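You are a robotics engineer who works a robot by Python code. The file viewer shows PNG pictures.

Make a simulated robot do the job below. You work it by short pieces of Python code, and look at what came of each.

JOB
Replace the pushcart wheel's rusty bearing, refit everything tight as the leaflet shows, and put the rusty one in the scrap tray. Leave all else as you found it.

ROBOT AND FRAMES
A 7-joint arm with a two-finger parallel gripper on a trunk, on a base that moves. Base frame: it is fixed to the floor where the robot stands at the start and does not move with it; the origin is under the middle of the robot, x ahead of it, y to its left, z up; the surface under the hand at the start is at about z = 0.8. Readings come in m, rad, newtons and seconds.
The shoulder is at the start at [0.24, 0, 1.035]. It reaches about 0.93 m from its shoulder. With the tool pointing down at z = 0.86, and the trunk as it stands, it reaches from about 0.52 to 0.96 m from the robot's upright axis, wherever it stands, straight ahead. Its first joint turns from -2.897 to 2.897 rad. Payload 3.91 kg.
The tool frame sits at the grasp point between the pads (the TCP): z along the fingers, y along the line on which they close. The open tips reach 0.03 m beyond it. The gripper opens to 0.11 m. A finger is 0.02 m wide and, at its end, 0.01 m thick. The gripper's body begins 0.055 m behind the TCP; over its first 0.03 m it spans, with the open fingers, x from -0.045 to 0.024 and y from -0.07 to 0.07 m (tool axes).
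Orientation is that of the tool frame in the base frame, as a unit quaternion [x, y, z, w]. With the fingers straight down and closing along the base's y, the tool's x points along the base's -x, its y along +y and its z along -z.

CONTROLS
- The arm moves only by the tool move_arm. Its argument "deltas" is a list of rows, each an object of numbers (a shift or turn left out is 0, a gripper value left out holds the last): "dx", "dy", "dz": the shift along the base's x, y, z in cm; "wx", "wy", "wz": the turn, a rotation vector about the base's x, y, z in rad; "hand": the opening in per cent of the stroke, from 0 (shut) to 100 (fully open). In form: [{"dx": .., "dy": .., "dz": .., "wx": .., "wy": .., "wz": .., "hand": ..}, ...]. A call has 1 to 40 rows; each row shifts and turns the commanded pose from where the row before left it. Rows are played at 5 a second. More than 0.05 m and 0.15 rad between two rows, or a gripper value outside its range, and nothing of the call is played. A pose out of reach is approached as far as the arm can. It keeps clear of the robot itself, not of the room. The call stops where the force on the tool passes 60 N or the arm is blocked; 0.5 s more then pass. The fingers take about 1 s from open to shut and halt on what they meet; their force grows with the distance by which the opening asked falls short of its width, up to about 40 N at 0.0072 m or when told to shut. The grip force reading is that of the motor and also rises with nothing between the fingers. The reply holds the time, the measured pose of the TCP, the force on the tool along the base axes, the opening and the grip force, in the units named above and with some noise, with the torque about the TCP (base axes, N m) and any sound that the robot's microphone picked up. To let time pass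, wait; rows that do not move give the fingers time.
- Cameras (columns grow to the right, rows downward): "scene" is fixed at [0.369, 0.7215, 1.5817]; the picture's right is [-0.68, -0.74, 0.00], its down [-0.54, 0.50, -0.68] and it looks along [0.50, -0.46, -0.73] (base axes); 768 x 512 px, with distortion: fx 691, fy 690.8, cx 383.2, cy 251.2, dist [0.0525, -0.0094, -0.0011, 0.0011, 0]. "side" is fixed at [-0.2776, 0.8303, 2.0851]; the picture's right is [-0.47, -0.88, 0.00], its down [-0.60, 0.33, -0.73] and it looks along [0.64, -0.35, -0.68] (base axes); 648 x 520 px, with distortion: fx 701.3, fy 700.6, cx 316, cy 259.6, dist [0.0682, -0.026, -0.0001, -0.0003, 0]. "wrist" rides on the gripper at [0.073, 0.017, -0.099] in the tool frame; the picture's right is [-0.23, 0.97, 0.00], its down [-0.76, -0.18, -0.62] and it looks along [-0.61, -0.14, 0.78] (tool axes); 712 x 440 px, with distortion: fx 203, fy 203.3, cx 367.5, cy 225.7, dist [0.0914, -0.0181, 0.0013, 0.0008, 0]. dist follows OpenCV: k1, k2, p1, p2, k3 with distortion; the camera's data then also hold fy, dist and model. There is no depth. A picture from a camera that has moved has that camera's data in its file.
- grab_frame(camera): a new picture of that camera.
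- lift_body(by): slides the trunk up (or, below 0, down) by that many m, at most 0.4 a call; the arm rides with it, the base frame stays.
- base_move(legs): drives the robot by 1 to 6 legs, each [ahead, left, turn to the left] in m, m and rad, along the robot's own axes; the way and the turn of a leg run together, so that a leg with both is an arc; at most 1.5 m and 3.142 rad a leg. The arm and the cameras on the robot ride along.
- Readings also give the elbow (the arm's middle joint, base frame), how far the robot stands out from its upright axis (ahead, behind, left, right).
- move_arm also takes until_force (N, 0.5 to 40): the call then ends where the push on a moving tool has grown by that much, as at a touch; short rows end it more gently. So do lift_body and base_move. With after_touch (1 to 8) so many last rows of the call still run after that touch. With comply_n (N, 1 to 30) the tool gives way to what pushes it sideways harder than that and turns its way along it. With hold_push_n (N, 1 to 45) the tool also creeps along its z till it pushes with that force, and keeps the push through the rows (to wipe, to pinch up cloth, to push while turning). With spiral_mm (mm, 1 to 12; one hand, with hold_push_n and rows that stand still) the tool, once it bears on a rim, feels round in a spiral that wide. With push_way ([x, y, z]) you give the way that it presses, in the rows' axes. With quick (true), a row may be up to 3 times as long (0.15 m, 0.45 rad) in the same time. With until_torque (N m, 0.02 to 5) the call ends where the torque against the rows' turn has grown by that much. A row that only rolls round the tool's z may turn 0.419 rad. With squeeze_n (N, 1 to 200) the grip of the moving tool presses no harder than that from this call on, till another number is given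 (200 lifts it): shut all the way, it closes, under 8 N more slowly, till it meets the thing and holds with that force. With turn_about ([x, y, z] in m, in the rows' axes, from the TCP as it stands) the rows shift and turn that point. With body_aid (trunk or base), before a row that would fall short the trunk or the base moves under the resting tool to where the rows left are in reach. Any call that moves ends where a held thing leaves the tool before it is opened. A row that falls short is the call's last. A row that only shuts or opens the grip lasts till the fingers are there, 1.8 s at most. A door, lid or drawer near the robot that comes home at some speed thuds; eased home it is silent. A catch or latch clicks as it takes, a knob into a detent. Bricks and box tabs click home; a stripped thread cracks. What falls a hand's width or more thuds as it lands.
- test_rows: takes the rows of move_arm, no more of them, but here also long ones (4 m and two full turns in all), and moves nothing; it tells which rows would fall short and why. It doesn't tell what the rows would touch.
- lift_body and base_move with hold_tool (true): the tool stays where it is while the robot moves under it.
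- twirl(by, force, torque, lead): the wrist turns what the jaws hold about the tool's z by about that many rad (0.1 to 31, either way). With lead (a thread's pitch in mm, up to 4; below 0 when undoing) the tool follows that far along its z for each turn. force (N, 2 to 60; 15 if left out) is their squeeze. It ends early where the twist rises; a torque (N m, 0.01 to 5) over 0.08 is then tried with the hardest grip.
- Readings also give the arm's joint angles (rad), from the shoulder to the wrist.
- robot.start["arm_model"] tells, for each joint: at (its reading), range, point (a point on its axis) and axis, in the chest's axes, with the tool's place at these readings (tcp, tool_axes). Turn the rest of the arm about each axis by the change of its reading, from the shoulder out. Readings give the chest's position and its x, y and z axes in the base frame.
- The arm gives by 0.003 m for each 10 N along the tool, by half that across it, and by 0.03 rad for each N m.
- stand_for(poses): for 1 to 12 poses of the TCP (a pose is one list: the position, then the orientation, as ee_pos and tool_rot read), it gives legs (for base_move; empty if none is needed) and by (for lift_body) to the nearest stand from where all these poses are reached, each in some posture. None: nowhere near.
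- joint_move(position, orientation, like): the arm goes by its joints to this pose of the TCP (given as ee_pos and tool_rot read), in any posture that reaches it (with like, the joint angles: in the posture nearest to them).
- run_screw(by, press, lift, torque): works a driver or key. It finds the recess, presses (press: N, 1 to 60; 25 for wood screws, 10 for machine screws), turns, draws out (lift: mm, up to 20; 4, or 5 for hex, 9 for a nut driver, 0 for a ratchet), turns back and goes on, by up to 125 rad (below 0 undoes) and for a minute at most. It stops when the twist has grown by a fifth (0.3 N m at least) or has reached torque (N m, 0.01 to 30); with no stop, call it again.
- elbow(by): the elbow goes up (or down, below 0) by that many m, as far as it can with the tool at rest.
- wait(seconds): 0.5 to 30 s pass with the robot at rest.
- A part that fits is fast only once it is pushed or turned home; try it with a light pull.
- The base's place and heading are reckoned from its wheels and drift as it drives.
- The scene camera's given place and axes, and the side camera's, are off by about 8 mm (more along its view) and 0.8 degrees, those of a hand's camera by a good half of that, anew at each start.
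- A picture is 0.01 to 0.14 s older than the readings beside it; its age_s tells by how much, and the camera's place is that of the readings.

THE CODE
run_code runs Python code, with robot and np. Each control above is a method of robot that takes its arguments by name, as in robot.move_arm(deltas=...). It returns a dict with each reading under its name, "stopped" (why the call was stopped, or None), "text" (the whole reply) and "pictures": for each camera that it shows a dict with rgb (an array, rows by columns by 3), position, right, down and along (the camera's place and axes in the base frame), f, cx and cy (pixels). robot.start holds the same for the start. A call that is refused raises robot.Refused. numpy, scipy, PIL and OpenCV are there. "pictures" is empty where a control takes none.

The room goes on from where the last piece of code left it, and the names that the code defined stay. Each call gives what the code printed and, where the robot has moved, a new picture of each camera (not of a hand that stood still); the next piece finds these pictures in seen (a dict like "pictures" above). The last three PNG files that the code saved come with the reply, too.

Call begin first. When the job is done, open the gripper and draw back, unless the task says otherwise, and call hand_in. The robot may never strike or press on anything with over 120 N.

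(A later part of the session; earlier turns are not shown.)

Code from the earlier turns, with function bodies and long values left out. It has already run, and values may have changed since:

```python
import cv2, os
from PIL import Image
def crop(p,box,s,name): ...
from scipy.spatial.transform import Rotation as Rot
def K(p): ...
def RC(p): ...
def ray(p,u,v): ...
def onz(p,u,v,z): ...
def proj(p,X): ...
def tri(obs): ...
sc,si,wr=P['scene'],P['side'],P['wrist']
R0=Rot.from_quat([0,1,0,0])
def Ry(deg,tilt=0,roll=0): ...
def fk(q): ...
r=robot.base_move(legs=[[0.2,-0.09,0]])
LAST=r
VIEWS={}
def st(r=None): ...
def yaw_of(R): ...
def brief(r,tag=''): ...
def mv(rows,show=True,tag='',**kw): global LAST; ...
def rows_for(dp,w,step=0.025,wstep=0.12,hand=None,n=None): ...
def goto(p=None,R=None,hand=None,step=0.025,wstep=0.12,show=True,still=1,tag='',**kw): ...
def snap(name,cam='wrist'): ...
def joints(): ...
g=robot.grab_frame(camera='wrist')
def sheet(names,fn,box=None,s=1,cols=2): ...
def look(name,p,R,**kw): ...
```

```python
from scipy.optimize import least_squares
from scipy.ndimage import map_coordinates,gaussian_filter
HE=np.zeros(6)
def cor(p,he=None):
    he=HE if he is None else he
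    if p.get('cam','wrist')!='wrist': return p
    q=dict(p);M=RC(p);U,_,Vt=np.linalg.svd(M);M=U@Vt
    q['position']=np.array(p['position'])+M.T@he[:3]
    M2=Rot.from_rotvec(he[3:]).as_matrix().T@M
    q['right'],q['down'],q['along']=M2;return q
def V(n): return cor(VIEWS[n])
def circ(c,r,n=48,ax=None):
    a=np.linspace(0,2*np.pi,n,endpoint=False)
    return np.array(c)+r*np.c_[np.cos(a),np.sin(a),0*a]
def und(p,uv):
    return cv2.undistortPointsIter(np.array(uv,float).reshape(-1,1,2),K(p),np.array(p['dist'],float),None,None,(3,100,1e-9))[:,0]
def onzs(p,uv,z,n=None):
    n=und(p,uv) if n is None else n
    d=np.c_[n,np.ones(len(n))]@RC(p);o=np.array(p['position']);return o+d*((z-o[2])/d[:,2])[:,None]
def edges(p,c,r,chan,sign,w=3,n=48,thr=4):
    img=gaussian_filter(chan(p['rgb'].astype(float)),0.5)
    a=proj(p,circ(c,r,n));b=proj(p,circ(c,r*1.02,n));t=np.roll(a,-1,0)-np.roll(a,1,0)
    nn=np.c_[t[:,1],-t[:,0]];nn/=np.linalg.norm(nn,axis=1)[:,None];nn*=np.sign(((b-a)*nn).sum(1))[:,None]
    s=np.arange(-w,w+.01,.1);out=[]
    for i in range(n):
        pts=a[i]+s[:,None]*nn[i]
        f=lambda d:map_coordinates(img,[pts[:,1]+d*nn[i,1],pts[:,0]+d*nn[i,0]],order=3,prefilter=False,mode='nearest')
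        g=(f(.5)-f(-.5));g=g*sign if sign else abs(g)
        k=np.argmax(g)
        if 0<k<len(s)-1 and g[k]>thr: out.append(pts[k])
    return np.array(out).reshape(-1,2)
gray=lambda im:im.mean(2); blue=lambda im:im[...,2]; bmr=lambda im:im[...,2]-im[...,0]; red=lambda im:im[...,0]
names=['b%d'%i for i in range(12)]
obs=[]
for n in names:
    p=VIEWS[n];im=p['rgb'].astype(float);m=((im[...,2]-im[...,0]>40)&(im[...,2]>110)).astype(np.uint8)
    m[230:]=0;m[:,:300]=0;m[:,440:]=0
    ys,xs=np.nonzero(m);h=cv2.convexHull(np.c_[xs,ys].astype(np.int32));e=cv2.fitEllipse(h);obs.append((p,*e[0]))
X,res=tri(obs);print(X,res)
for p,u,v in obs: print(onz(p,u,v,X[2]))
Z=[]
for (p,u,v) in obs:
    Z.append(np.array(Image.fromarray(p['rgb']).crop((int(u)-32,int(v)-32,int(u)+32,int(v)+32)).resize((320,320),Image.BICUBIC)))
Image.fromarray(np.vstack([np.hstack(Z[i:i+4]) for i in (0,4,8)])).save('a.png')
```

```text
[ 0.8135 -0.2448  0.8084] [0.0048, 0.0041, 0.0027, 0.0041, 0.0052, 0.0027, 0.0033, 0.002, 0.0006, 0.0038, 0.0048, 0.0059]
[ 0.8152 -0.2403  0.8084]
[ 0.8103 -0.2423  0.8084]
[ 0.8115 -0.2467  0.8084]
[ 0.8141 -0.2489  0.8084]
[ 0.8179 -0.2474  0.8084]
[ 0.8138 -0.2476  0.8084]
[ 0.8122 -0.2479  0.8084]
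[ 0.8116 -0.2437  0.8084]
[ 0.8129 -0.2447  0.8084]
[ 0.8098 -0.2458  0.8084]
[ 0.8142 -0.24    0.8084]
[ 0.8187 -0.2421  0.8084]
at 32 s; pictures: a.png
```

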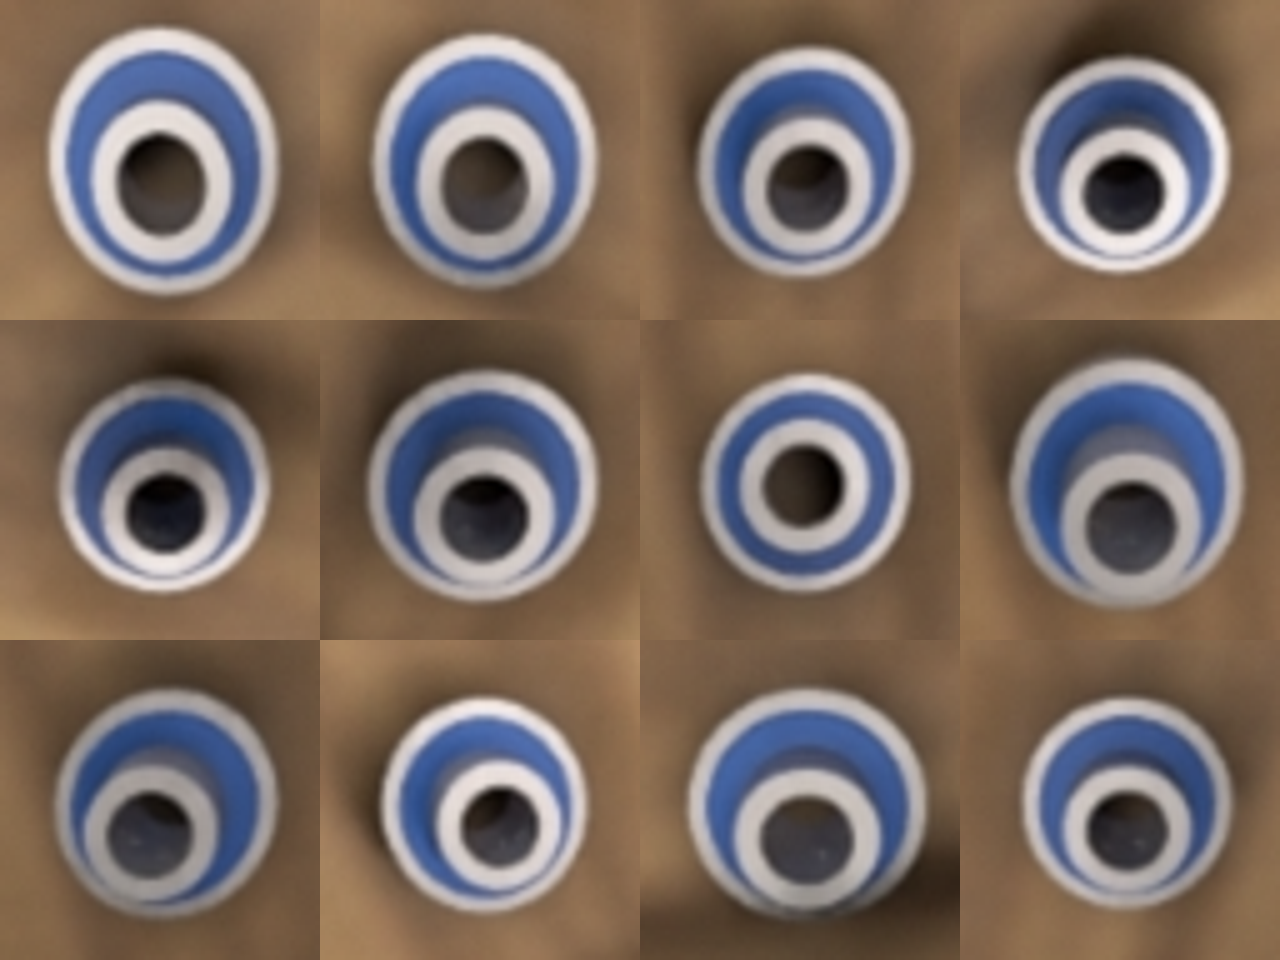

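```python
E={}
for n,(p,u,v) in zip(names,obs):
    c=onz(p,u,v,0.81);e=edges(p,c,0.0215,blue,-1,w=2.5)
    im=p['rgb'].astype(float);g=im.mean(2);y0,x0=int(v),int(u)
    sub=im[y0-14:y0+20,x0-16:x0+16];m=((sub.mean(2)<95)&(sub[...,2]-sub[...,0]<22)).astype(np.uint8)
    k,lab,stt,cen=cv2.connectedComponentsWithStats(m);i=1+np.argmax(stt[1:,4]);cu,cv_=cen[i]+[x0-16,y0-14]
    c2=onz(p,cu,cv_,0.82);e2=edges(p,c2,0.0077,gray,1,w=2.5,n=32);e3=edges(p,c2,0.0125,red,-1,w=2,n=32,thr=15)
    E[n]=[(e,und(p,e)),(e2,und(p,e2)),(e3,und(p,e3))];print(n,len(e),len(e2),len(e3),end='; ')
def resid(x,per=False):
    out=[]
    for n in names:
        p=cor(VIEWS[n],x[:6]);o=[]
        for (e,nn),z,r in zip(E[n],(x[8],x[9],x[9]),x[10:13]):
            o.append((np.linalg.norm(onzs(p,e,z,nn)[:,:2]-x[6:8],axis=1)-r)*1000)
        out.append(np.concatenate(o))
    if per: return out
    return np.concatenate(out+[x[:3]/0.005*.5,x[3:6]/0.008*.5])
s=least_squares(resid,np.r_[np.zeros(6),X[:2],.81,.82,.0215,.0077,.0125],loss='soft_l1',f_scale=.3,x_scale=.001)
print();print(s.x*1000,[round(float(np.std(o)),2) for o in resid(s.x,True)])
print(np.sqrt(np.diag(np.linalg.inv(s.jac.T@s.jac)))*1000)
HE=s.x[:6].copy();BN=s.x[6:].copy()
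```

```text
b0 48 32 32; b1 48 32 32; b2 48 32 32; b3 48 32 32; b4 48 32 32; b5 48 32 29; b6 48 32 32; b7 48 32 24; b8 48 32 28; b9 48 32 32; b10 46 32 32; b11 48 32 29; 
[  -4.7079    2.2974   -2.9735   -4.0007    6.736    -8.7575  815.3702
 -244.5193  817.2304  828.4378   21.3398    7.9796   12.4084] [0.15, 0.92, 0.13, 0.36, 0.45, 0.77, 0.11, 0.84, 0.27, 0.52, 1.01, 0.38]
[1.4165 1.2751 1.1547 6.6858 6.4854 3.2836 0.0875 0.0864 0.5655 0.5832
 0.1459 0.0953 0.119 ]
at 32 s; pictures: none, as the robot has not moved
```

```python
def fitc(p,c,r,chan,sign,w=2.5,n=48,free_r=False,thr=4,it=2,mask=None):
    c=np.array(c,float)
    for _ in range(it):
        e=edges(p,c,r,chan,sign,w,n,thr);Q=onzs(p,e,c[2])[:,:2]
        if mask is not None: Q=Q[mask(Q-c[:2])]
        f=lambda x:(np.linalg.norm(Q-x[:2],axis=1)-(x[2] if free_r else r))*1000
        s=least_squares(f,np.r_[c[:2],r],loss='cauchy',f_scale=.3,x_scale=.001);c[:2]=s.x[:2]
        if free_r:r=s.x[2]
    return c,r,len(Q),round(float(np.median(abs(s.fun))),2)
for n in names:
    p=V(n);c,r_,k,sd=fitc(p,BN[[0,1,2]],BN[4],blue,-1,free_r=True)
    Rt=Rot.from_quat(p['q']);
    print(n,(c[:2]-BN[:2])*1000,round(r_*1000,2),sd,p['age_s'],'cam in tool',Rt.inv().apply(VIEWS[n]['position']-p['ee'])*1000, Rt.inv().apply(VIEWS[n]['along']))
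for i in range(4):
    LAST=robot.wait(seconds=0.5);p=cor(snap('t'));c,r_,k,sd=fitc(p,BN[[0,1,2]],BN[4],blue,-1,free_r=True);print((c[:2]-BN[:2])*1000,LAST['ee_pos'],LAST['tool_rot'],VIEWS['t']['position'],VIEWS['t']['along'])
```

```text
b0 [ 0.1563 -0.0014] 21.39 0.01 0.035 cam in tool [  72.1   15.9 -101.1] [-0.607  -0.1401  0.7822]
b1 [-1.3255  0.1988] 21.27 0.01 0.029 cam in tool [ 73.4637  17.582  -98.8337] [-0.607  -0.1421  0.782 ]
b2 [-0.015 -0.104] 21.38 0.01 0.04 cam in tool [ 74.12    14.6384 -99.2   ] [-0.6047 -0.139   0.7843]
b3 [-0.4553 -0.1943] 21.33 0.02 0.035 cam in tool [ 73.0361  18.5555 -99.2916] [-0.6067 -0.1398  0.7825]
b4 [-0.6394 -0.0106] 21.38 0.01 0.048 cam in tool [ 71.9852  17.129  -99.6208] [-0.607  -0.1397  0.7822]
b5 [0.785  0.6564] 21.42 0.08 0.031 cam in tool [ 74.906   14.7645 -99.0678] [-0.6082 -0.1388  0.7816]
b6 [-0.0685  0.0379] 21.31 0.01 0.041 cam in tool [ 74.5809  16.1181 -99.5901] [-0.6076 -0.1396  0.7818]
b7 [1.0895 0.3813] 21.31 0.08 0.021 cam in tool [ 74.9029  14.7078 -99.3081] [-0.6075 -0.143   0.7813]
b8 [ 0.0175 -0.3724] 21.28 0.04 0.029 cam in tool [ 74.1638  14.7632 -98.8155] [-0.6084 -0.1404  0.7811]
b9 [-0.0309 -0.6823] 21.42 0.07 0.039 cam in tool [ 73.8692  17.0406 -99.6343] [-0.6057 -0.1438  0.7825]
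b10 [-0.2409  0.7762] 21.22 0.07 0.021 cam in tool [ 71.7103  16.6492 -99.4531] [-0.6062 -0.1432  0.7823]
b11 [ 0.5117 -0.2307] 21.29 0.01 0.033 cam in tool [ 72.1321  17.0592 -99.2719] [-0.6068 -0.1416  0.7821]
[ 0.548  -0.1625] [0.8153, -0.2402, 0.9201] [0.342, 0.94, 0.001, -0.002] [ 0.7713 -0.1811  1.0197] [ 0.3721 -0.4954 -0.785 ]
[ 0.5597 -0.1633] [0.8153, -0.2402, 0.9201] [0.342, 0.94, 0.001, -0.002] [ 0.7713 -0.1811  1.0197] [ 0.3721 -0.4953 -0.785 ]
[ 0.5487 -0.1658] [0.8153, -0.2402, 0.9201] [0.342, 0.94, 0.001, -0.002] [ 0.7713 -0.1811  1.0197] [ 0.3721 -0.4953 -0.785 ]
[ 0.5682 -0.1624] [0.8153, -0.2402, 0.9201] [0.342, 0.94, 0.001, -0.002] [ 0.7713 -0.1811  1.0197] [ 0.3721 -0.4953 -0.785 ]
at 34 s; pictures: scene, wrist, side
```

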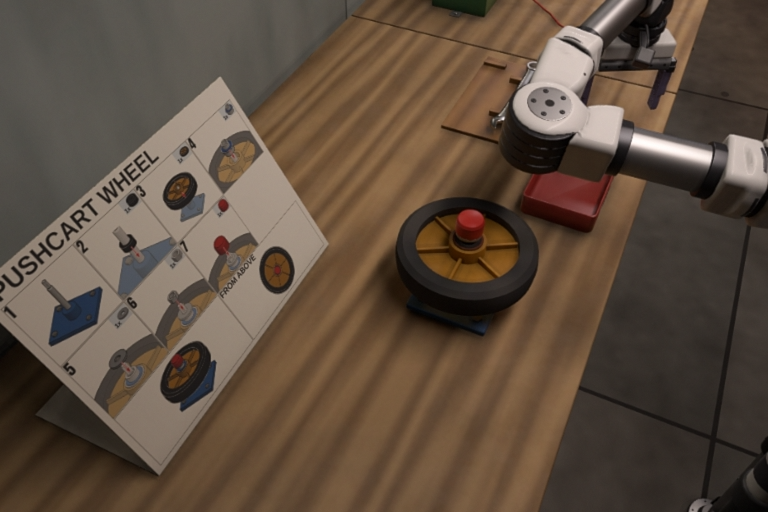

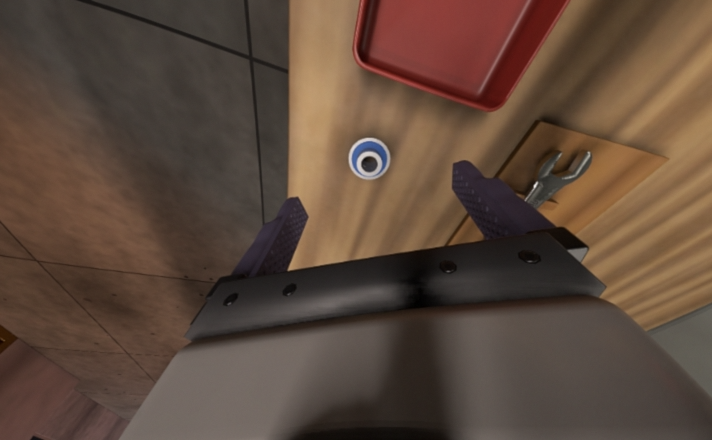

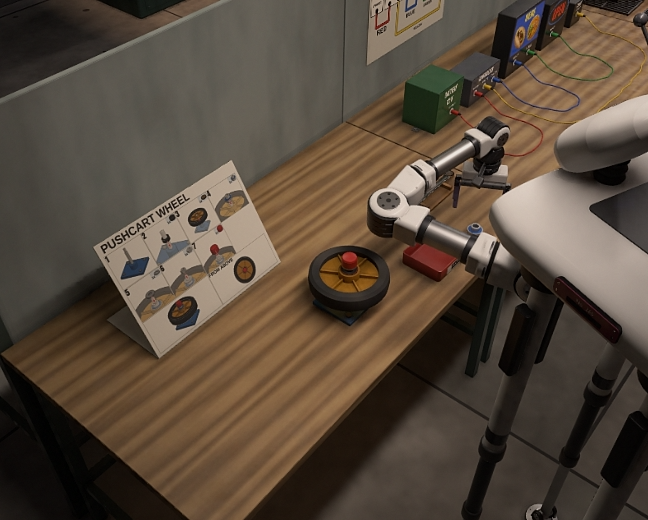

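```python
def from_ee(p,mount):
    Rt=Rot.from_quat(p['q']);q=dict(p)
    q['position']=p['ee']+Rt.apply(mount[:3]);M=(Rt*Rot.from_rotvec(mount[3:6])).as_matrix().T
    q['right'],q['down'],q['along']=M;return q
ms=[]
for n in names:
    p=V(n);Rt=Rot.from_quat(p['q']);ms.append(np.r_[Rt.inv().apply(p['position']-p['ee']),(Rt.inv()*Rot.from_matrix(RC(p).T)).as_rotvec()])
ms=np.array(ms);m0=ms.mean(0);print(m0,ms.std(0))
for n,m in zip(names,ms): print(n,Rot.from_quat(VIEWS[n]['q']).apply(m[:3]-m0[:3])*1000,(m[3:]-m0[3:])*1000)
def resid2(x,per=False):
    out=[]
    for n in names:
        p=from_ee(VIEWS[n],m0+x[:6]);o=[]
        for (e,nn),z,r in zip(E[n],(x[8],x[9],x[9]),x[10:13]):
            o.append((np.linalg.norm(onzs(p,e,z,nn)[:,:2]-x[6:8],axis=1)-r)*1000)
        out.append(np.concatenate(o))
    if per: return out
    return np.concatenate(out+[x[:3]/0.005*.5,x[3:6]/0.008*.5])
s2=least_squares(resid2,np.r_[np.zeros(6),BN],loss='soft_l1',f_scale=.3,x_scale=.001)
print(s2.x*1000,[round(float(np.std(o)),2) for o in resid2(s2.x,True)])
```

```text
[ 0.0745  0.0117 -0.1032 -0.4839 -0.6021  1.7121] [0.0011 0.0013 0.0006 0.0015 0.0018 0.0017]
b0 [ 1.315  -0.3459  1.6636] [-0.7946  0.738   0.0579]
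b1 [-1.19    0.6241 -0.5976] [ 0.3562 -1.0372  1.1431]
b2 [ 1.7457  0.2108 -0.2422] [0.4993 4.1835 1.8674]
b3 [-0.3847 -2.3074 -0.151 ] [-0.6112  1.278   0.2478]
b4 [-0.0974 -1.6673  0.171 ] [-2.0426  1.3631  2.3741]
b5 [ 2.0303  0.5338 -0.3675] [-2.1322  0.7387 -2.1671]
b6 [ 0.4599 -0.8801  0.6306] [-0.9612  0.338  -2.1247]
b7 [ 1.9217 -0.7958 -0.4999] [ 0.9113 -2.637  -0.2719]
b8 [ 1.6981 -0.4652 -0.0664] [-0.8574 -1.3283 -3.5325]
b9 [-0.5949 -0.5711  0.4801] [ 3.3479 -1.76    0.4009]
b10 [1.4219 1.0144 0.0293] [ 1.8492 -1.3998  1.4144]
b11 [ 1.5056 -0.1938 -0.1641] [ 0.4352 -0.4769  0.5906]
[  -1.2558   -1.1197    0.2699   -0.7003   10.6605   -2.4606  814.2843
 -243.8958  815.8841  827.2391   21.3604    8.0004   12.4223] [0.09, 0.64, 0.79, 1.02, 0.72, 0.43, 0.32, 0.93, 0.67, 0.24, 0.84, 0.68]
at 34 s; pictures: none, as the robot has not moved
```

```python
goto([0.86,-0.12,1.02],Ry(22),still=2);joints()
goto([0.93,0.02,1.0],Ry(22),still=2);joints()
for h in (100,60,30,0):
    mv([{'hand':h},{},{}]);snap('f%d'%h)
sheet(['f100','f60','f30','f0'],'a.png',box=(270,140,500,270),s=3.4)
crop(snap('s','scene'),(330,0,630,260),4,'b.png')
```

```text
t 36.0 p [ 0.8606 -0.1207  1.022 ] yaw 22.3 z [-0.002 -0.002] F [-0.04, -0.15, -0.25] T [-0.03, 0.01, 0.01] gap 0.1098 gf 0.1 stop None
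   >> joints allow a turn about the tool's z of: [1.396, -4.712]
[-0.956, 1.873, 1.264, 1.932, 1.175, 1.735, 1.696] [0.6618, 0.1712, 1.1537] [0.3352, -0.0886, 1.0358] [0.1939, -0.0907, -0.001]
 t 38.5 p [0.9281 0.0207 1.0005] yaw 22.1 z [ 0.003 -0.004] F [-0.16, 0.62, -0.25] T [0.02, 0.01, 0.0] gap 0.1098 gf 0.1 stop None
   >> joints allow a turn about the tool's z of: [0.873, -5.236]
[-1.087, 1.798, 1.339, 1.681, 1.314, 1.768, 2.108] [0.6267, 0.2053, 1.1248] [0.3357, -0.0873, 1.0365] [0.1939, -0.0907, -0.001]
 t 39.2 p [0.9281 0.0207 1.0005] yaw 22.1 z [ 0.003 -0.004] F [0.02, 0.03, 0.13] T [0.03, 0.01, 0.02] gap 0.1098 gf 0.1 stop None
   >> joints allow a turn about the tool's z of: [0.873, -5.236]
 t 40.6 p [0.9296 0.0208 1.    ] yaw 21.8 z [0. 0.] F [0.16, -0.07, 0.1] T [-0.01, 0.03, 0.01] gap 0.0659 gf 0.1 stop None
   >> joints allow a turn about the tool's z of: [0.873, -5.236]
 t 41.8 p [0.9296 0.0208 1.    ] yaw 21.8 z [0. 0.] F [-0.19, -0.11, -0.1] T [0.03, -0.03, 0.0] gap 0.0328 gf 0.0 stop None
   >> joints allow a turn about the tool's z of: [0.873, -5.236]
 t 43.2 p [0.9296 0.0208 1.    ] yaw 21.8 z [0. 0.] F [-0.11, -0.05, 0.16] T [-0.01, 0.01, 0.01] gap 0.0001 gf 30.1 stop None
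   >> joints allow a turn about the tool's z of: [0.873, -5.236]
at 43 s; pictures: scene, wrist, side, a.png, b.png
```

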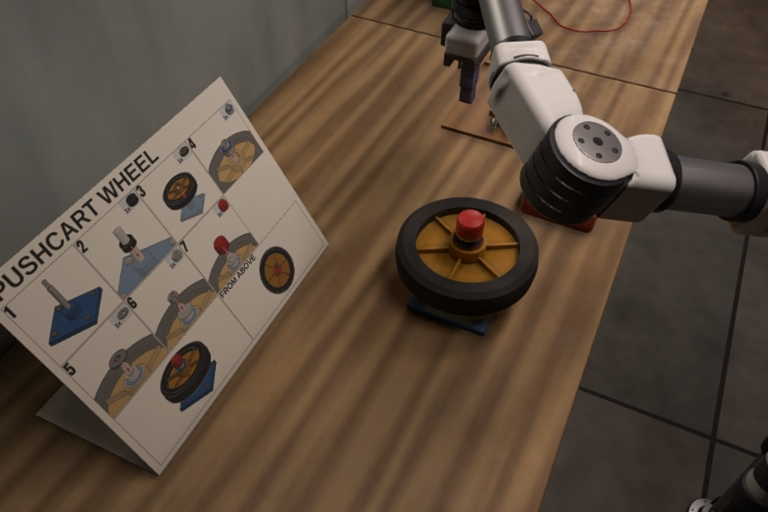

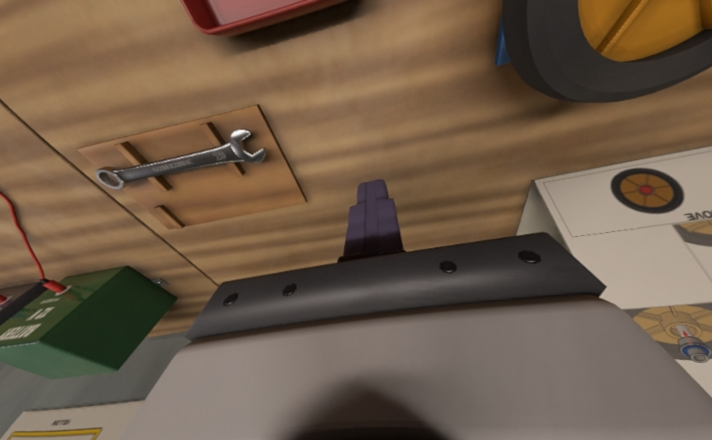

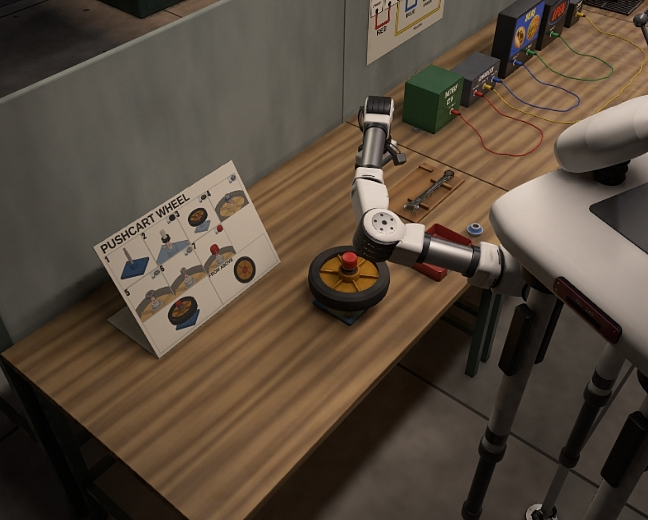

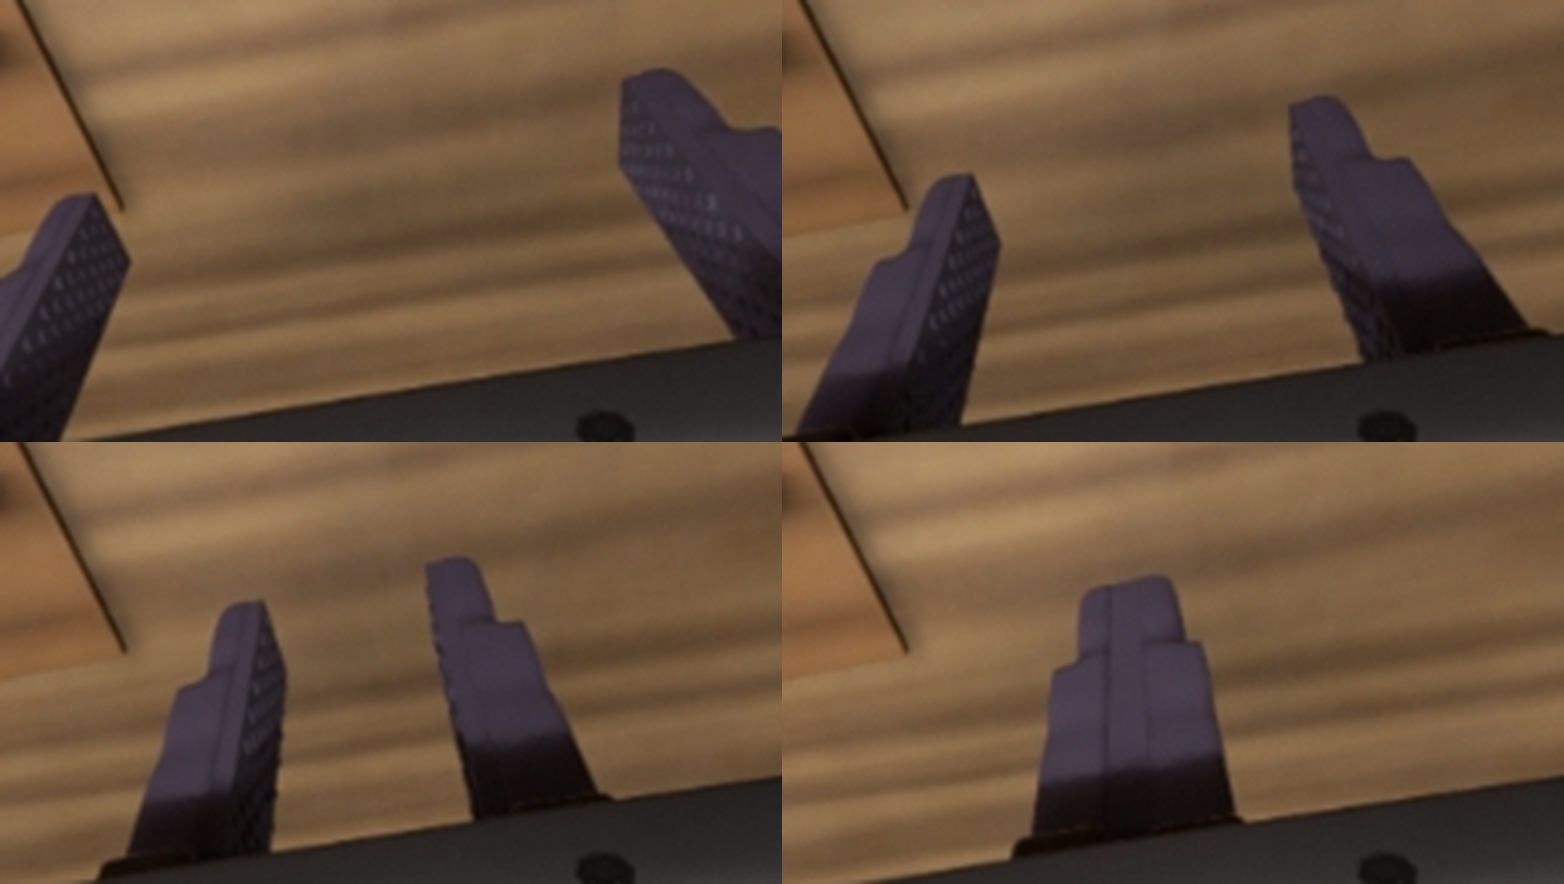

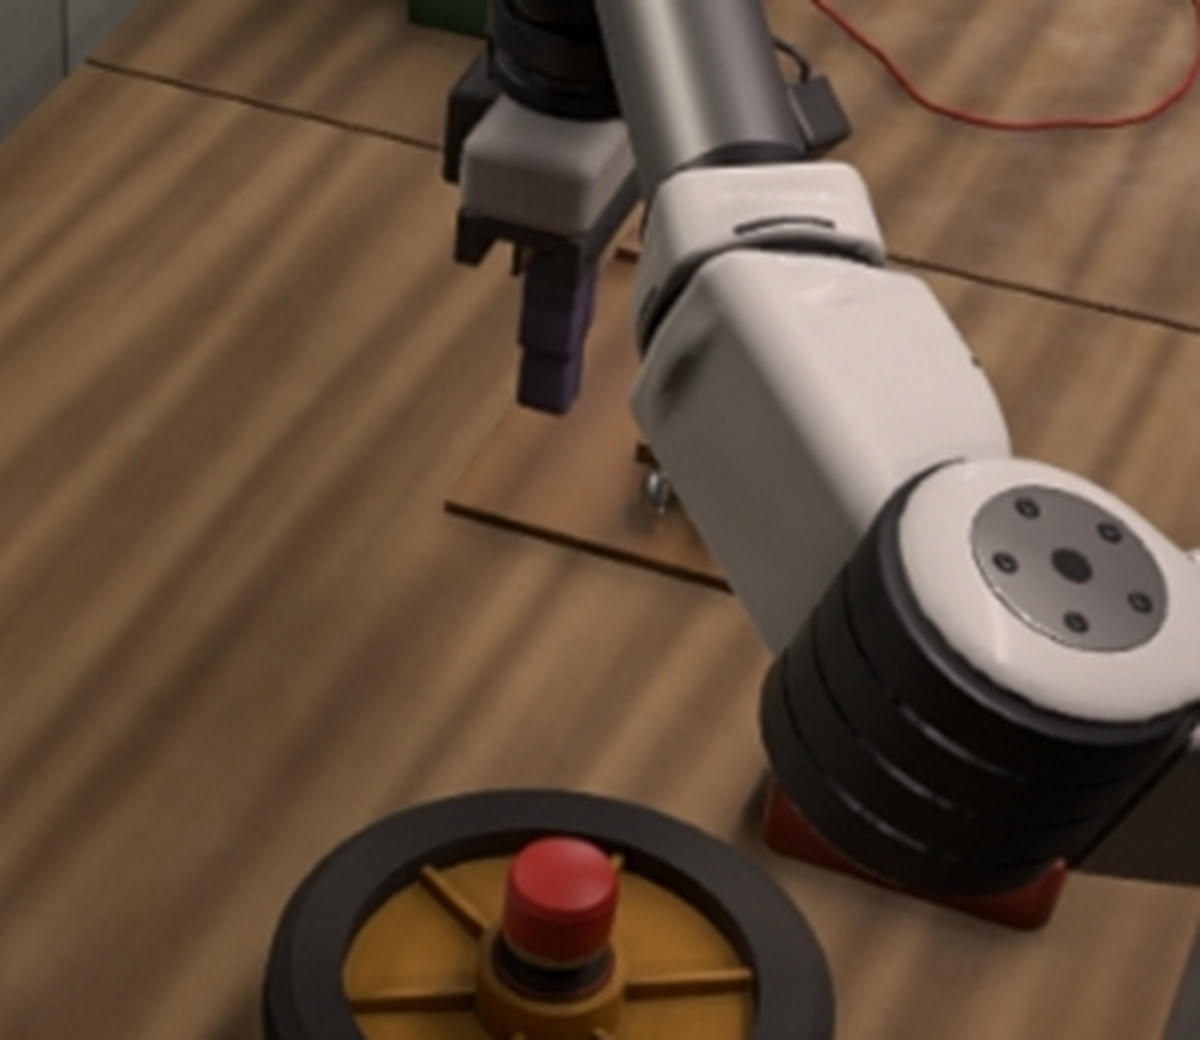

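```python
FP=[]
for g,ox,oy,pts in [(0.1098,0,0,[(95,194),(130,261),(623,80),(619,163)]),(0.0659,782,0,[(972,174),(1000,243),(1289,105),(1295,187)]),(0.0328,0,442,[(262,600),(287,672),(426,565),None])]:
    for (sx,sy),q in zip([(1,-1),(-1,-1),(1,1),(-1,1)],pts):
        if q: FP.append((sx,sy*g/2,(q[0]-ox)/3.4+269.5,(q[1]-oy)/3.4+139.5))
FP=np.array(FP)
def toolcam(m):
    q=dict(VIEWS['f0']);q['position']=np.array(m[:3]);q['right'],q['down'],q['along']=Rot.from_rotvec(m[3:6]).as_matrix().T;return q
for lab,m in (('camfit',m0),('eefit',m0+s2.x[:6])):
    tc=toolcam(m);print(lab,m);
    Q=onzs(tc,FP[:,2:],0.03);print(np.c_[Q[:,:2],FP[:,1]]*1000)
def resid3(x):
    m=m0+x[:6];tc=toolcam(m)
    Xf=np.c_[FP[:,0]*x[13],FP[:,1]+np.sign(FP[:,1])*x[15],np.full(len(FP),x[14])]
    a=(proj(tc,Xf)-FP[:,2:]).ravel()/0.4
    b=np.concatenate(resid2(x[:13],True))/0.7/np.sqrt(30)
    return np.r_[a,b,(x[14]-0.03)/0.001,x[15]/0.0005,x[3:6]/0.012]
s3=least_squares(resid3,np.r_[s2.x,0.01,0.03,0],x_scale=.001);print(s3.x*1000,np.sqrt(np.diag(np.linalg.inv(s3.jac.T@s3.jac)))*1000)
print(resid3(s3.x)[:22]*.4,[round(float(np.std(o)),2) for o in resid2(s3.x[:13],True)])
```

```text
camfit [ 0.0745  0.0117 -0.1032 -0.4839 -0.6021  1.7121]
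[[  8.6699 -56.4728 -54.9   ]
 [ -9.9617 -56.3022 -54.9   ]
 [  9.8434  55.2131  54.9   ]
 [ -8.5236  55.29    54.9   ]
 [  9.0199 -34.5183 -32.95  ]
 [ -9.4741 -34.4129 -32.95  ]
 [  9.8634  33.2     32.95  ]
 [ -9.3877  33.4158  32.95  ]
 [  9.4009 -18.2557 -16.4   ]
 [ -9.4305 -17.7758 -16.4   ]
 [  9.6868  16.8889  16.4   ]]
eefit [ 0.0733  0.0105 -0.1029 -0.4846 -0.5914  1.7097]
[[  8.2444 -55.921  -54.9   ]
 [-10.182  -55.596  -54.9   ]
 [  9.731   55.1243  54.9   ]
 [ -8.5254  55.2738  54.9   ]
 [  8.6536 -34.1802 -32.95  ]
 [ -9.655  -33.9366 -32.95  ]
 [  9.6866  33.1489  32.95  ]
 [ -9.4291  33.4571  32.95  ]
 [  9.078  -18.0492 -16.4   ]
 [ -9.5776 -17.4435 -16.4   ]
 [  9.4635  16.8943  16.4   ]]
[  -0.5364    1.2402   -0.194     4.6048   -1.2161    8.5836  814.1237
 -243.7401  815.3026  826.8388   21.4888    8.0582   12.4763    9.3593
   29.9747    0.9325] [0.8955 0.612  1.0296 4.8621 5.458  2.2264 0.1645 0.168  1.1078 0.9236
 0.2127 0.2016 0.213  0.1149 0.7101 0.1986]
[-0.1383 -0.3154 -0.0959 -0.1492 -0.0087 -0.0841  0.1207  0.3697 -0.0432
 -0.1335  0.1165  0.1359  0.0885  0.1876 -0.0146 -0.407   0.4379  0.0782
 -0.0282  0.056  -0.2484  0.2078] [0.16, 0.57, 0.82, 0.95, 0.61, 0.51, 0.5, 0.91, 0.55, 0.61, 0.79, 0.88]
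at 43 s; pictures: none, as the robot has not moved
```

```python
MOUNT=m0+s3.x[:6];TC=toolcam(MOUNT)
def V(n):
    p=VIEWS[n];return from_ee(p,MOUNT) if p['cam']=='wrist' else p
BN=s3.x[6:13].copy()
goto([0.85,0.10,1.03],Ry(22),hand=100)
look('w0',[0.775,0.185,1.01],Ry(22));joints()
look('w1',[0.765,0.185,1.01],Ry(112));joints()
look('w2',[0.765,0.185,1.01],Ry(200));joints()
look('w3',[0.79,0.13,1.0],Ry(112));joints()
sheet(['w0','w1','w2','w3'],'a.png',box=(156,0,556,260),s=2)
```

```text
t 44.9 p [0.8507 0.0987 1.0301] yaw 21.8 z [0.006 0.003] F [0.6, -0.2, -0.2] T [-0.03, 0.03, 0.05] gap 0.1102 gf 0.0 stop None
   >> joints allow a turn about the tool's z of: [0.698, -1.047]
 t 46.5 p [0.7761 0.1857 1.0109] yaw 22.4 z [-0.005  0.003] F [-0.39, 0.11, -0.09] T [0.02, 0.01, 0.01] gap 0.1102 gf 0.0 stop None
   >> joints allow a turn about the tool's z of: [0.524, -0.873]
[-1.679, 1.827, 1.267, 1.911, 1.223, 1.765, 2.445] [0.4294, 0.2576, 1.135] [0.334, -0.0881, 1.0357] [0.1939, -0.0907, -0.001]
 t 50.0 p [0.7637 0.1836 1.0085] yaw 111.8 z [ 0.004 -0.001] F [-0.3, 0.08, 0.07] T [0.03, 0.0, -0.02] gap 0.1102 gf 0.0 stop None
   >> joints allow a turn about the tool's z of: [2.094, -0.175]
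[-1.749, 1.932, 1.323, 1.95, 1.143, 1.649, 0.925] [0.4064, 0.2454, 1.1686] [0.3349, -0.0874, 1.0345] [0.1939, -0.0907, -0.001]
 t 53.3 p [0.7646 0.1851 1.0105] yaw -159.7 z [-0.001  0.004] F [0.41, 0.3, -0.2] T [0.01, -0.01, 0.01] gap 0.1102 gf 0.1 stop None
   >> joints allow a turn about the tool's z of: [3.665, -0.175]
[-1.74, 1.92, 1.319, 1.944, 1.155, 1.667, -0.623] [0.4119, 0.2487, 1.1667] [0.3343, -0.0876, 1.0366] [0.1939, -0.0907, -0.001]
 t 56.6 p [0.7909 0.1305 0.9987] yaw 111.9 z [-0.003  0.002] F [0.11, 0.05, 0.0] T [0.01, 0.01, 0.0] gap 0.1102 gf 0.0 stop None
   >> joints allow a turn about the tool's z of: [2.269, -1.047]
[-1.592, 1.813, 1.271, 1.995, 1.223, 1.738, 0.719] [0.4602, 0.2622, 1.1328] [0.3345, -0.0875, 1.038] [0.1939, -0.0907, -0.001]
at 57 s; pictures: scene, wrist, side, a.png
```

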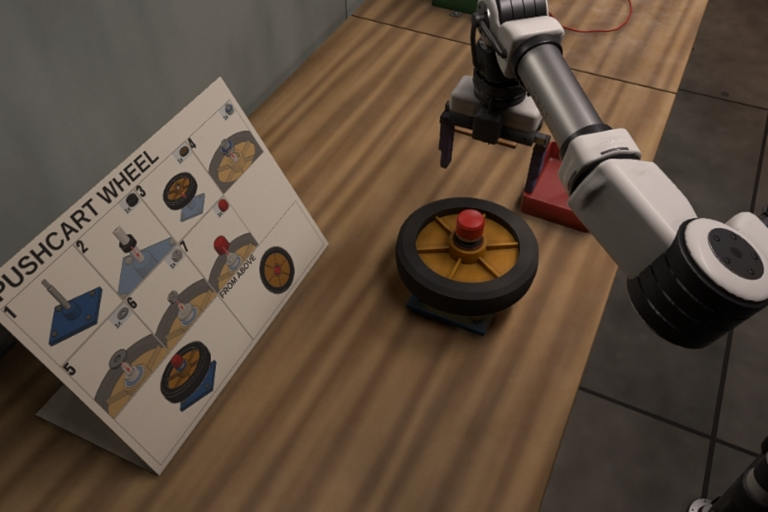

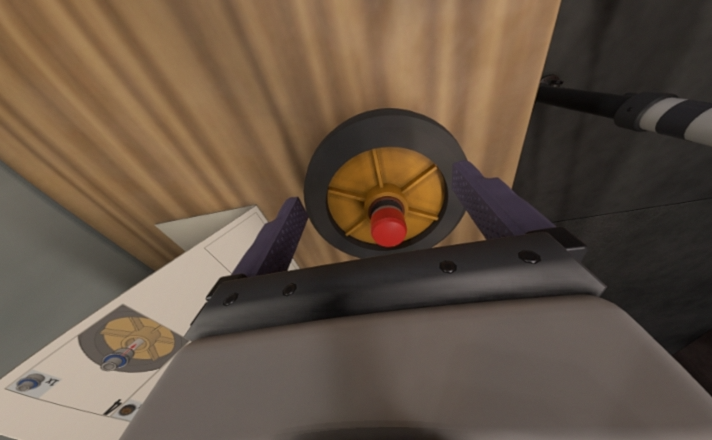

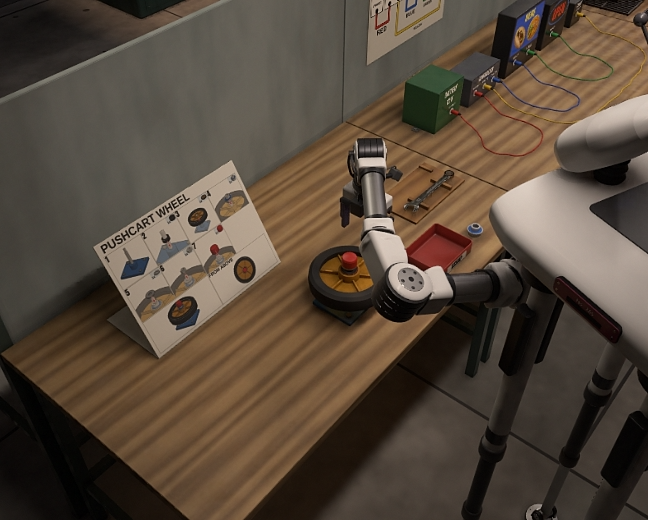

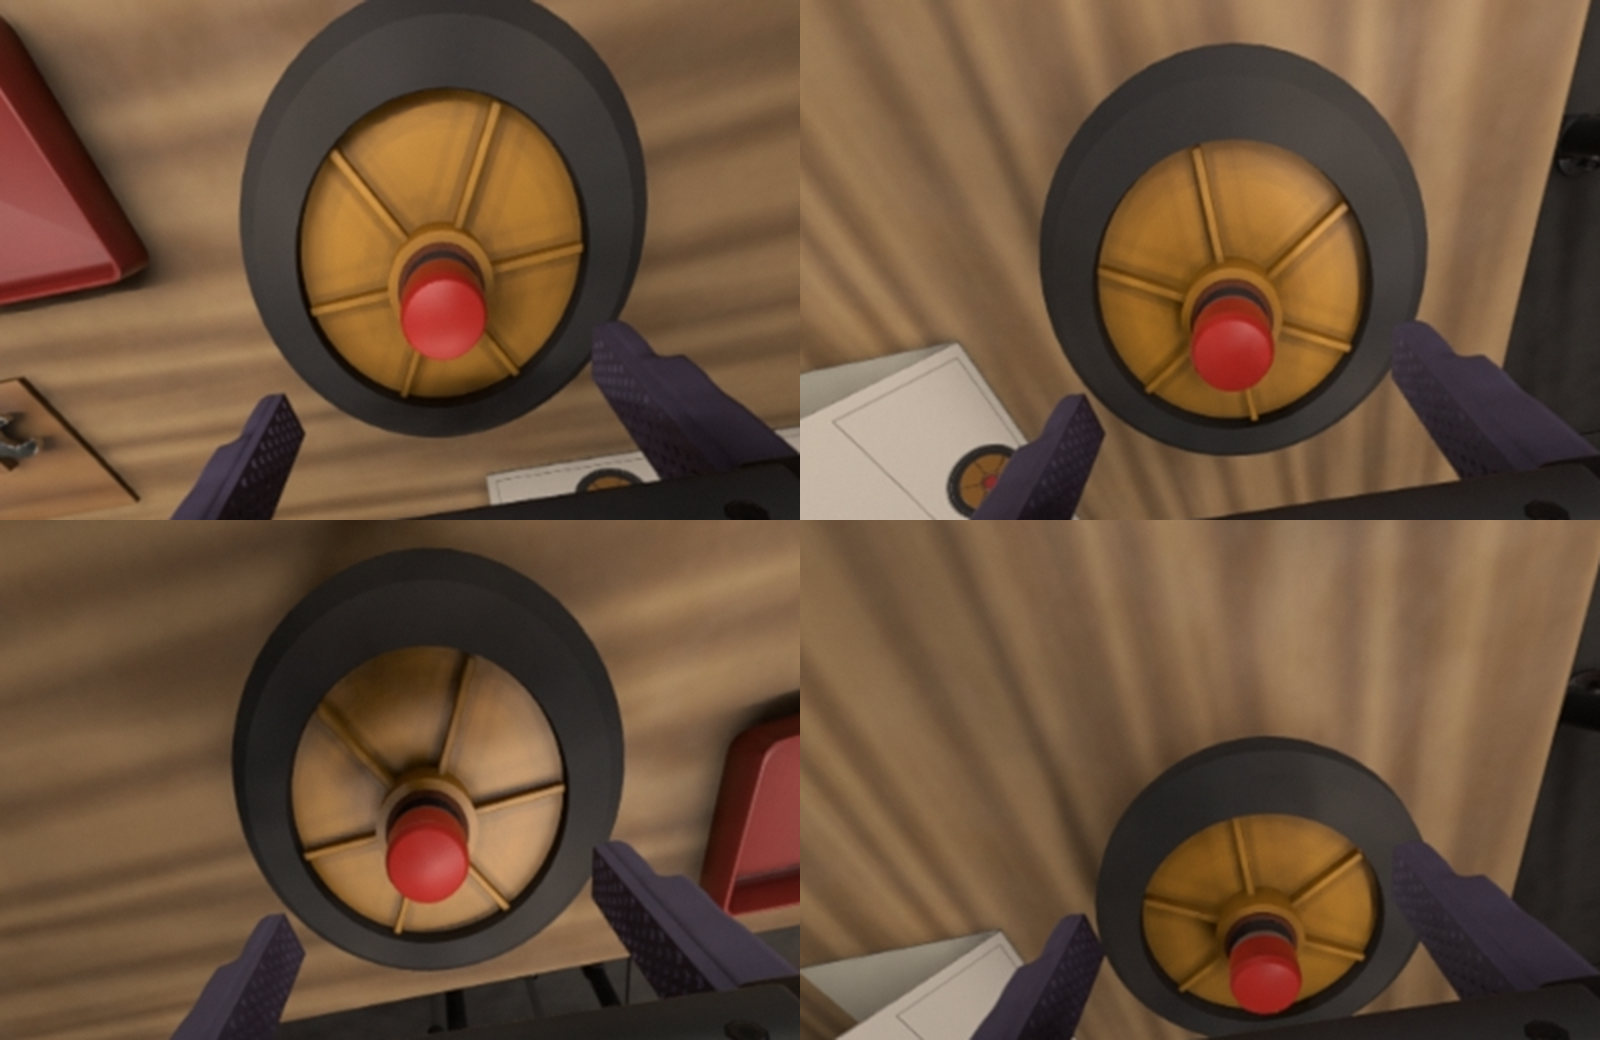

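```python
def zoomview(p,c,half=45,s=8,circles=(),pts=(),polys=()):
    u,v=proj(p,c)[0];x0,y0=int(u)-half,int(v)-half
    M=np.float32([[s,0,-x0*s],[0,s,-y0*s]]);im=cv2.warpAffine(p['rgb'],M,(2*half*s,2*half*s),flags=cv2.INTER_CUBIC)
    cols=[(0,255,0),(0,255,255),(255,255,0),(255,0,255),(255,255,255)]
    for i,(cc,r) in enumerate(circles):
        for q in (proj(p,circ(cc,r,40))-[x0,y0])*s: cv2.circle(im,tuple(int(round(t)) for t in q),1,cols[i%5],-1)
    for q in pts:
        q=(proj(p,q)[0]-[x0,y0])*s;cv2.drawMarker(im,tuple(int(round(t)) for t in q),(0,255,0),cv2.MARKER_CROSS,12,1)
    for i,pl in enumerate(polys):
        cv2.polylines(im,[np.round((proj(p,pl)-[x0,y0])*s).astype(np.int32)],True,cols[i%5],1,cv2.LINE_AA)
    cv2.putText(im,'%d,%d x%d'%(x0,y0,s),(4,16),0,.5,(255,255,255),1)
    return im
def grid(ims,fn,cols=2):
    ims=list(ims)
    while len(ims)%cols: ims.append(np.zeros_like(ims[0]))
    Image.fromarray(np.vstack([np.hstack(ims[i:i+cols]) for i in range(0,len(ims),cols)])).save(fn)
o=[('w0',443,319),('w1',1233-800,352),('w2',427,863-520),('w3',1266-800,984-520)]
X,res=tri([(V(n),u/2+155.5,v/2-.5) for n,u,v in o]);print(X,res)
def fitmulti(ns,c,r,chan,sign,w=2.5,thr=4,it=3,mask=None,n=48):
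    x=np.r_[c,r]
    for _ in range(it):
        D=[]
        for nm in ns:
            p=V(nm);e=edges(p,x[:3],x[3],chan,sign,w,n,thr)
            if mask is not None and len(e):
                Q=onzs(p,e,x[2])[:,:2]-x[:2];dirc=p['position'][:2]-x[:2];dirc/=np.linalg.norm(dirc)
                e=e[mask((Q@dirc)/np.linalg.norm(Q,axis=1))]
            if len(e):D.append((p,e,und(p,e)))
        f=lambda x:np.concatenate([(np.linalg.norm(onzs(p,e,x[2],nn)[:,:2]-x[:2],axis=1)-x[3])*1000 for p,e,nn in D])
        s=least_squares(f,x,loss='soft_l1',f_scale=.4,x_scale=.001);x=s.x
    return x,len(s.fun),round(float(np.median(abs(s.fun))),2)
ws=['w0','w1','w2','w3']
rg=lambda im:im[...,0]-2*im[...,1]+im[...,2]
print('cap',fitmulti(ws,X,0.0175,rg,-1,mask=lambda c:c<0.2))
grid([zoomview(V(n),X-[0,0,.015],half=40,s=8,circles=[(X,0.0175)]) for n in ws],'a.png')
```

```text
[0.7641 0.1878 0.9423] [0.0008, 0.0009, 0.0004, 0.0001]
cap (array([0.7641, 0.1878, 0.9457, 0.0176]), 108, 0.27)
at 57 s; pictures: a.png
```

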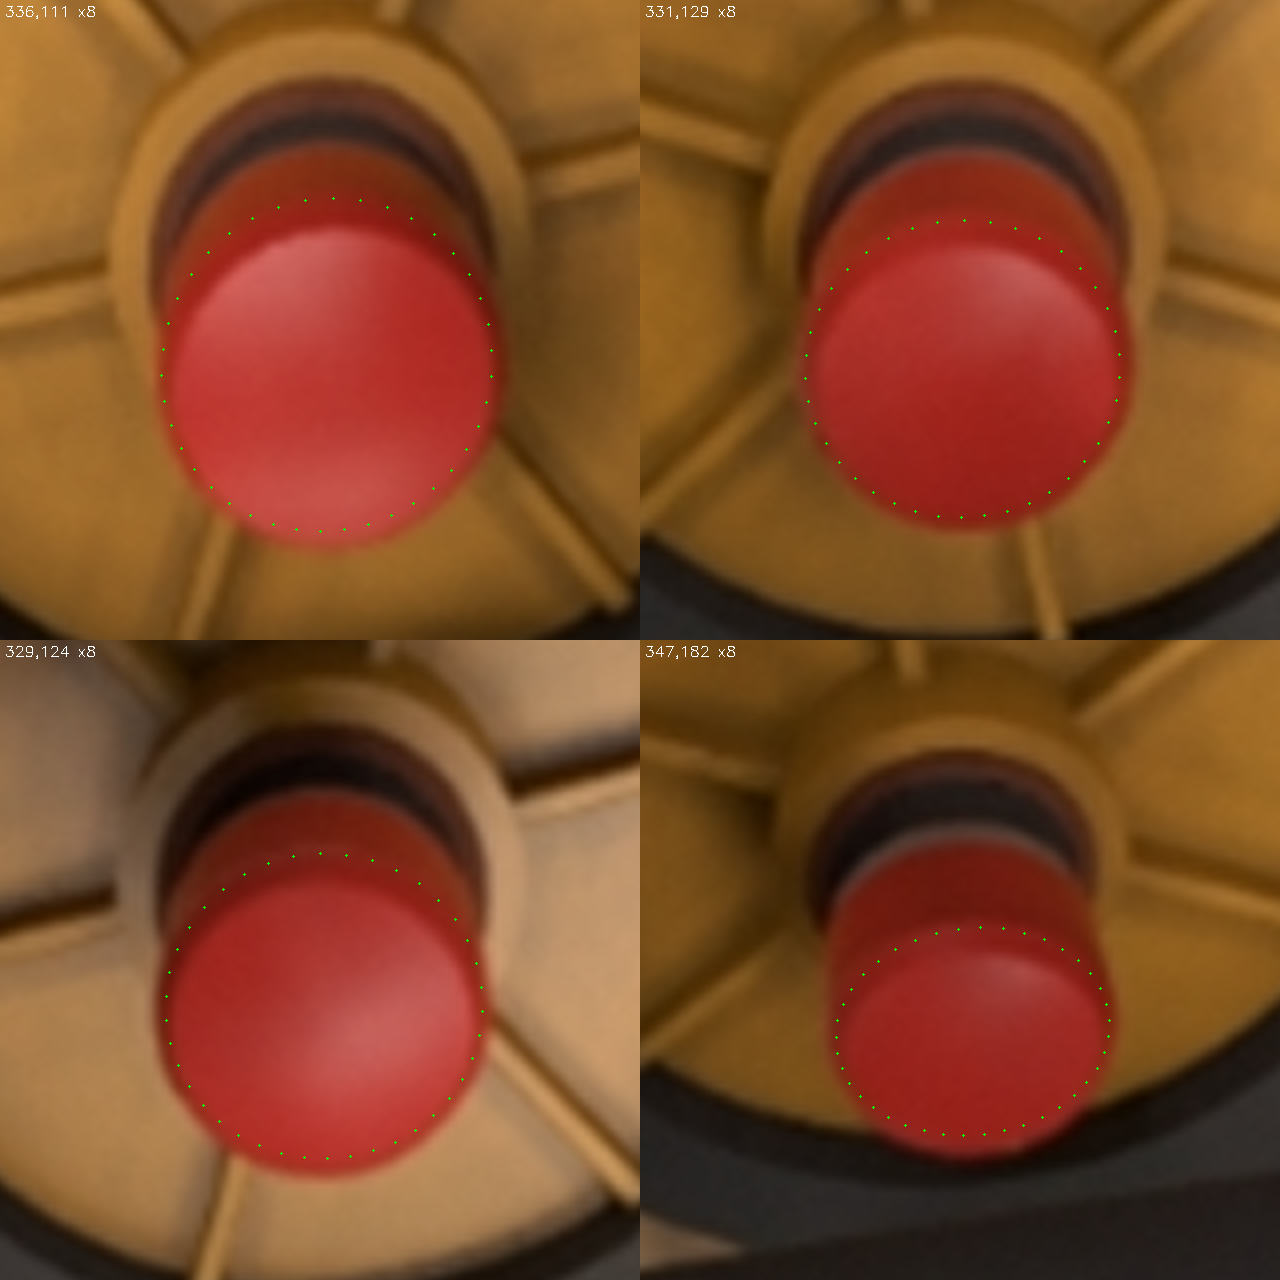

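```python
AX=np.array([0.7641,0.1878])
def at(z,c=None): return np.r_[AX if c is None else c,z]
def z_at_r(p,u,v,r,c=None,near=True):
    c=AX if c is None else c
    o,d=ray(p,u,v);a=d[:2]@d[:2];b=2*d[:2]@(o[:2]-c);cc=(o[:2]-c)@(o[:2]-c)-r*r;D=b*b-4*a*cc
    t=(-b+(-1 if near else 1)*np.sqrt(max(D,0)))/(2*a);return round(o[2]+t*d[2],4)
p=V('w3')
for lab,v,r in (('hub',716,0.028),('flange',748,0.0215),('washer',822,0.018),('capbot',838,0.0185),('captop',953,0.0165)):
    print(lab,z_at_r(p,347+(968-640)/8,182+(v-640)/8,r))
print('hub',fitmulti(ws,at(0.897),0.028,gray,0,w=2))
print('flange',fitmulti(ws,at(0.901),0.0215,gray,1,w=2,mask=lambda c:c>0.0))
print('tyre in',fitmulti(ws,at(0.895),0.073,red,-1,w=5,mask=lambda c:c>0.5))
# table height from the leaflet's foot and the board corner
print(tri([(V('w1'),955/2-400+155.5,343/2-.5),(V('w3'),1000/2-400+155.5,(931-520)/2-.5),(V('w0'),486/2+155.5,476/2-.5),(V('f0'),534,181)]))
grid([zoomview(V('w3'),at(.92),half=40,s=9,circles=[(at(.901),.0215),(at(.916),.0185),(at(.9425),.0185)]),zoomview(sc,at(.92),half=40,s=9)],'a.png')
```

```text
hub 0.909
flange 0.9063
washer 0.9195
capbot 0.9241
captop 0.9459
hub (array([0.764 , 0.188 , 0.895 , 0.0267]), 83, 0.56)
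flange (array([0.7639, 0.1879, 0.9053, 0.021 ]), 96, 0.2)
tyre in (array([0.7644, 0.188 , 0.8952, 0.0704]), 58, 0.34)
(array([0.9643, 0.277 , 0.8063]), [0.0002, 0.0013, 0.0002, 0.0015])
at 57 s; pictures: a.png
```

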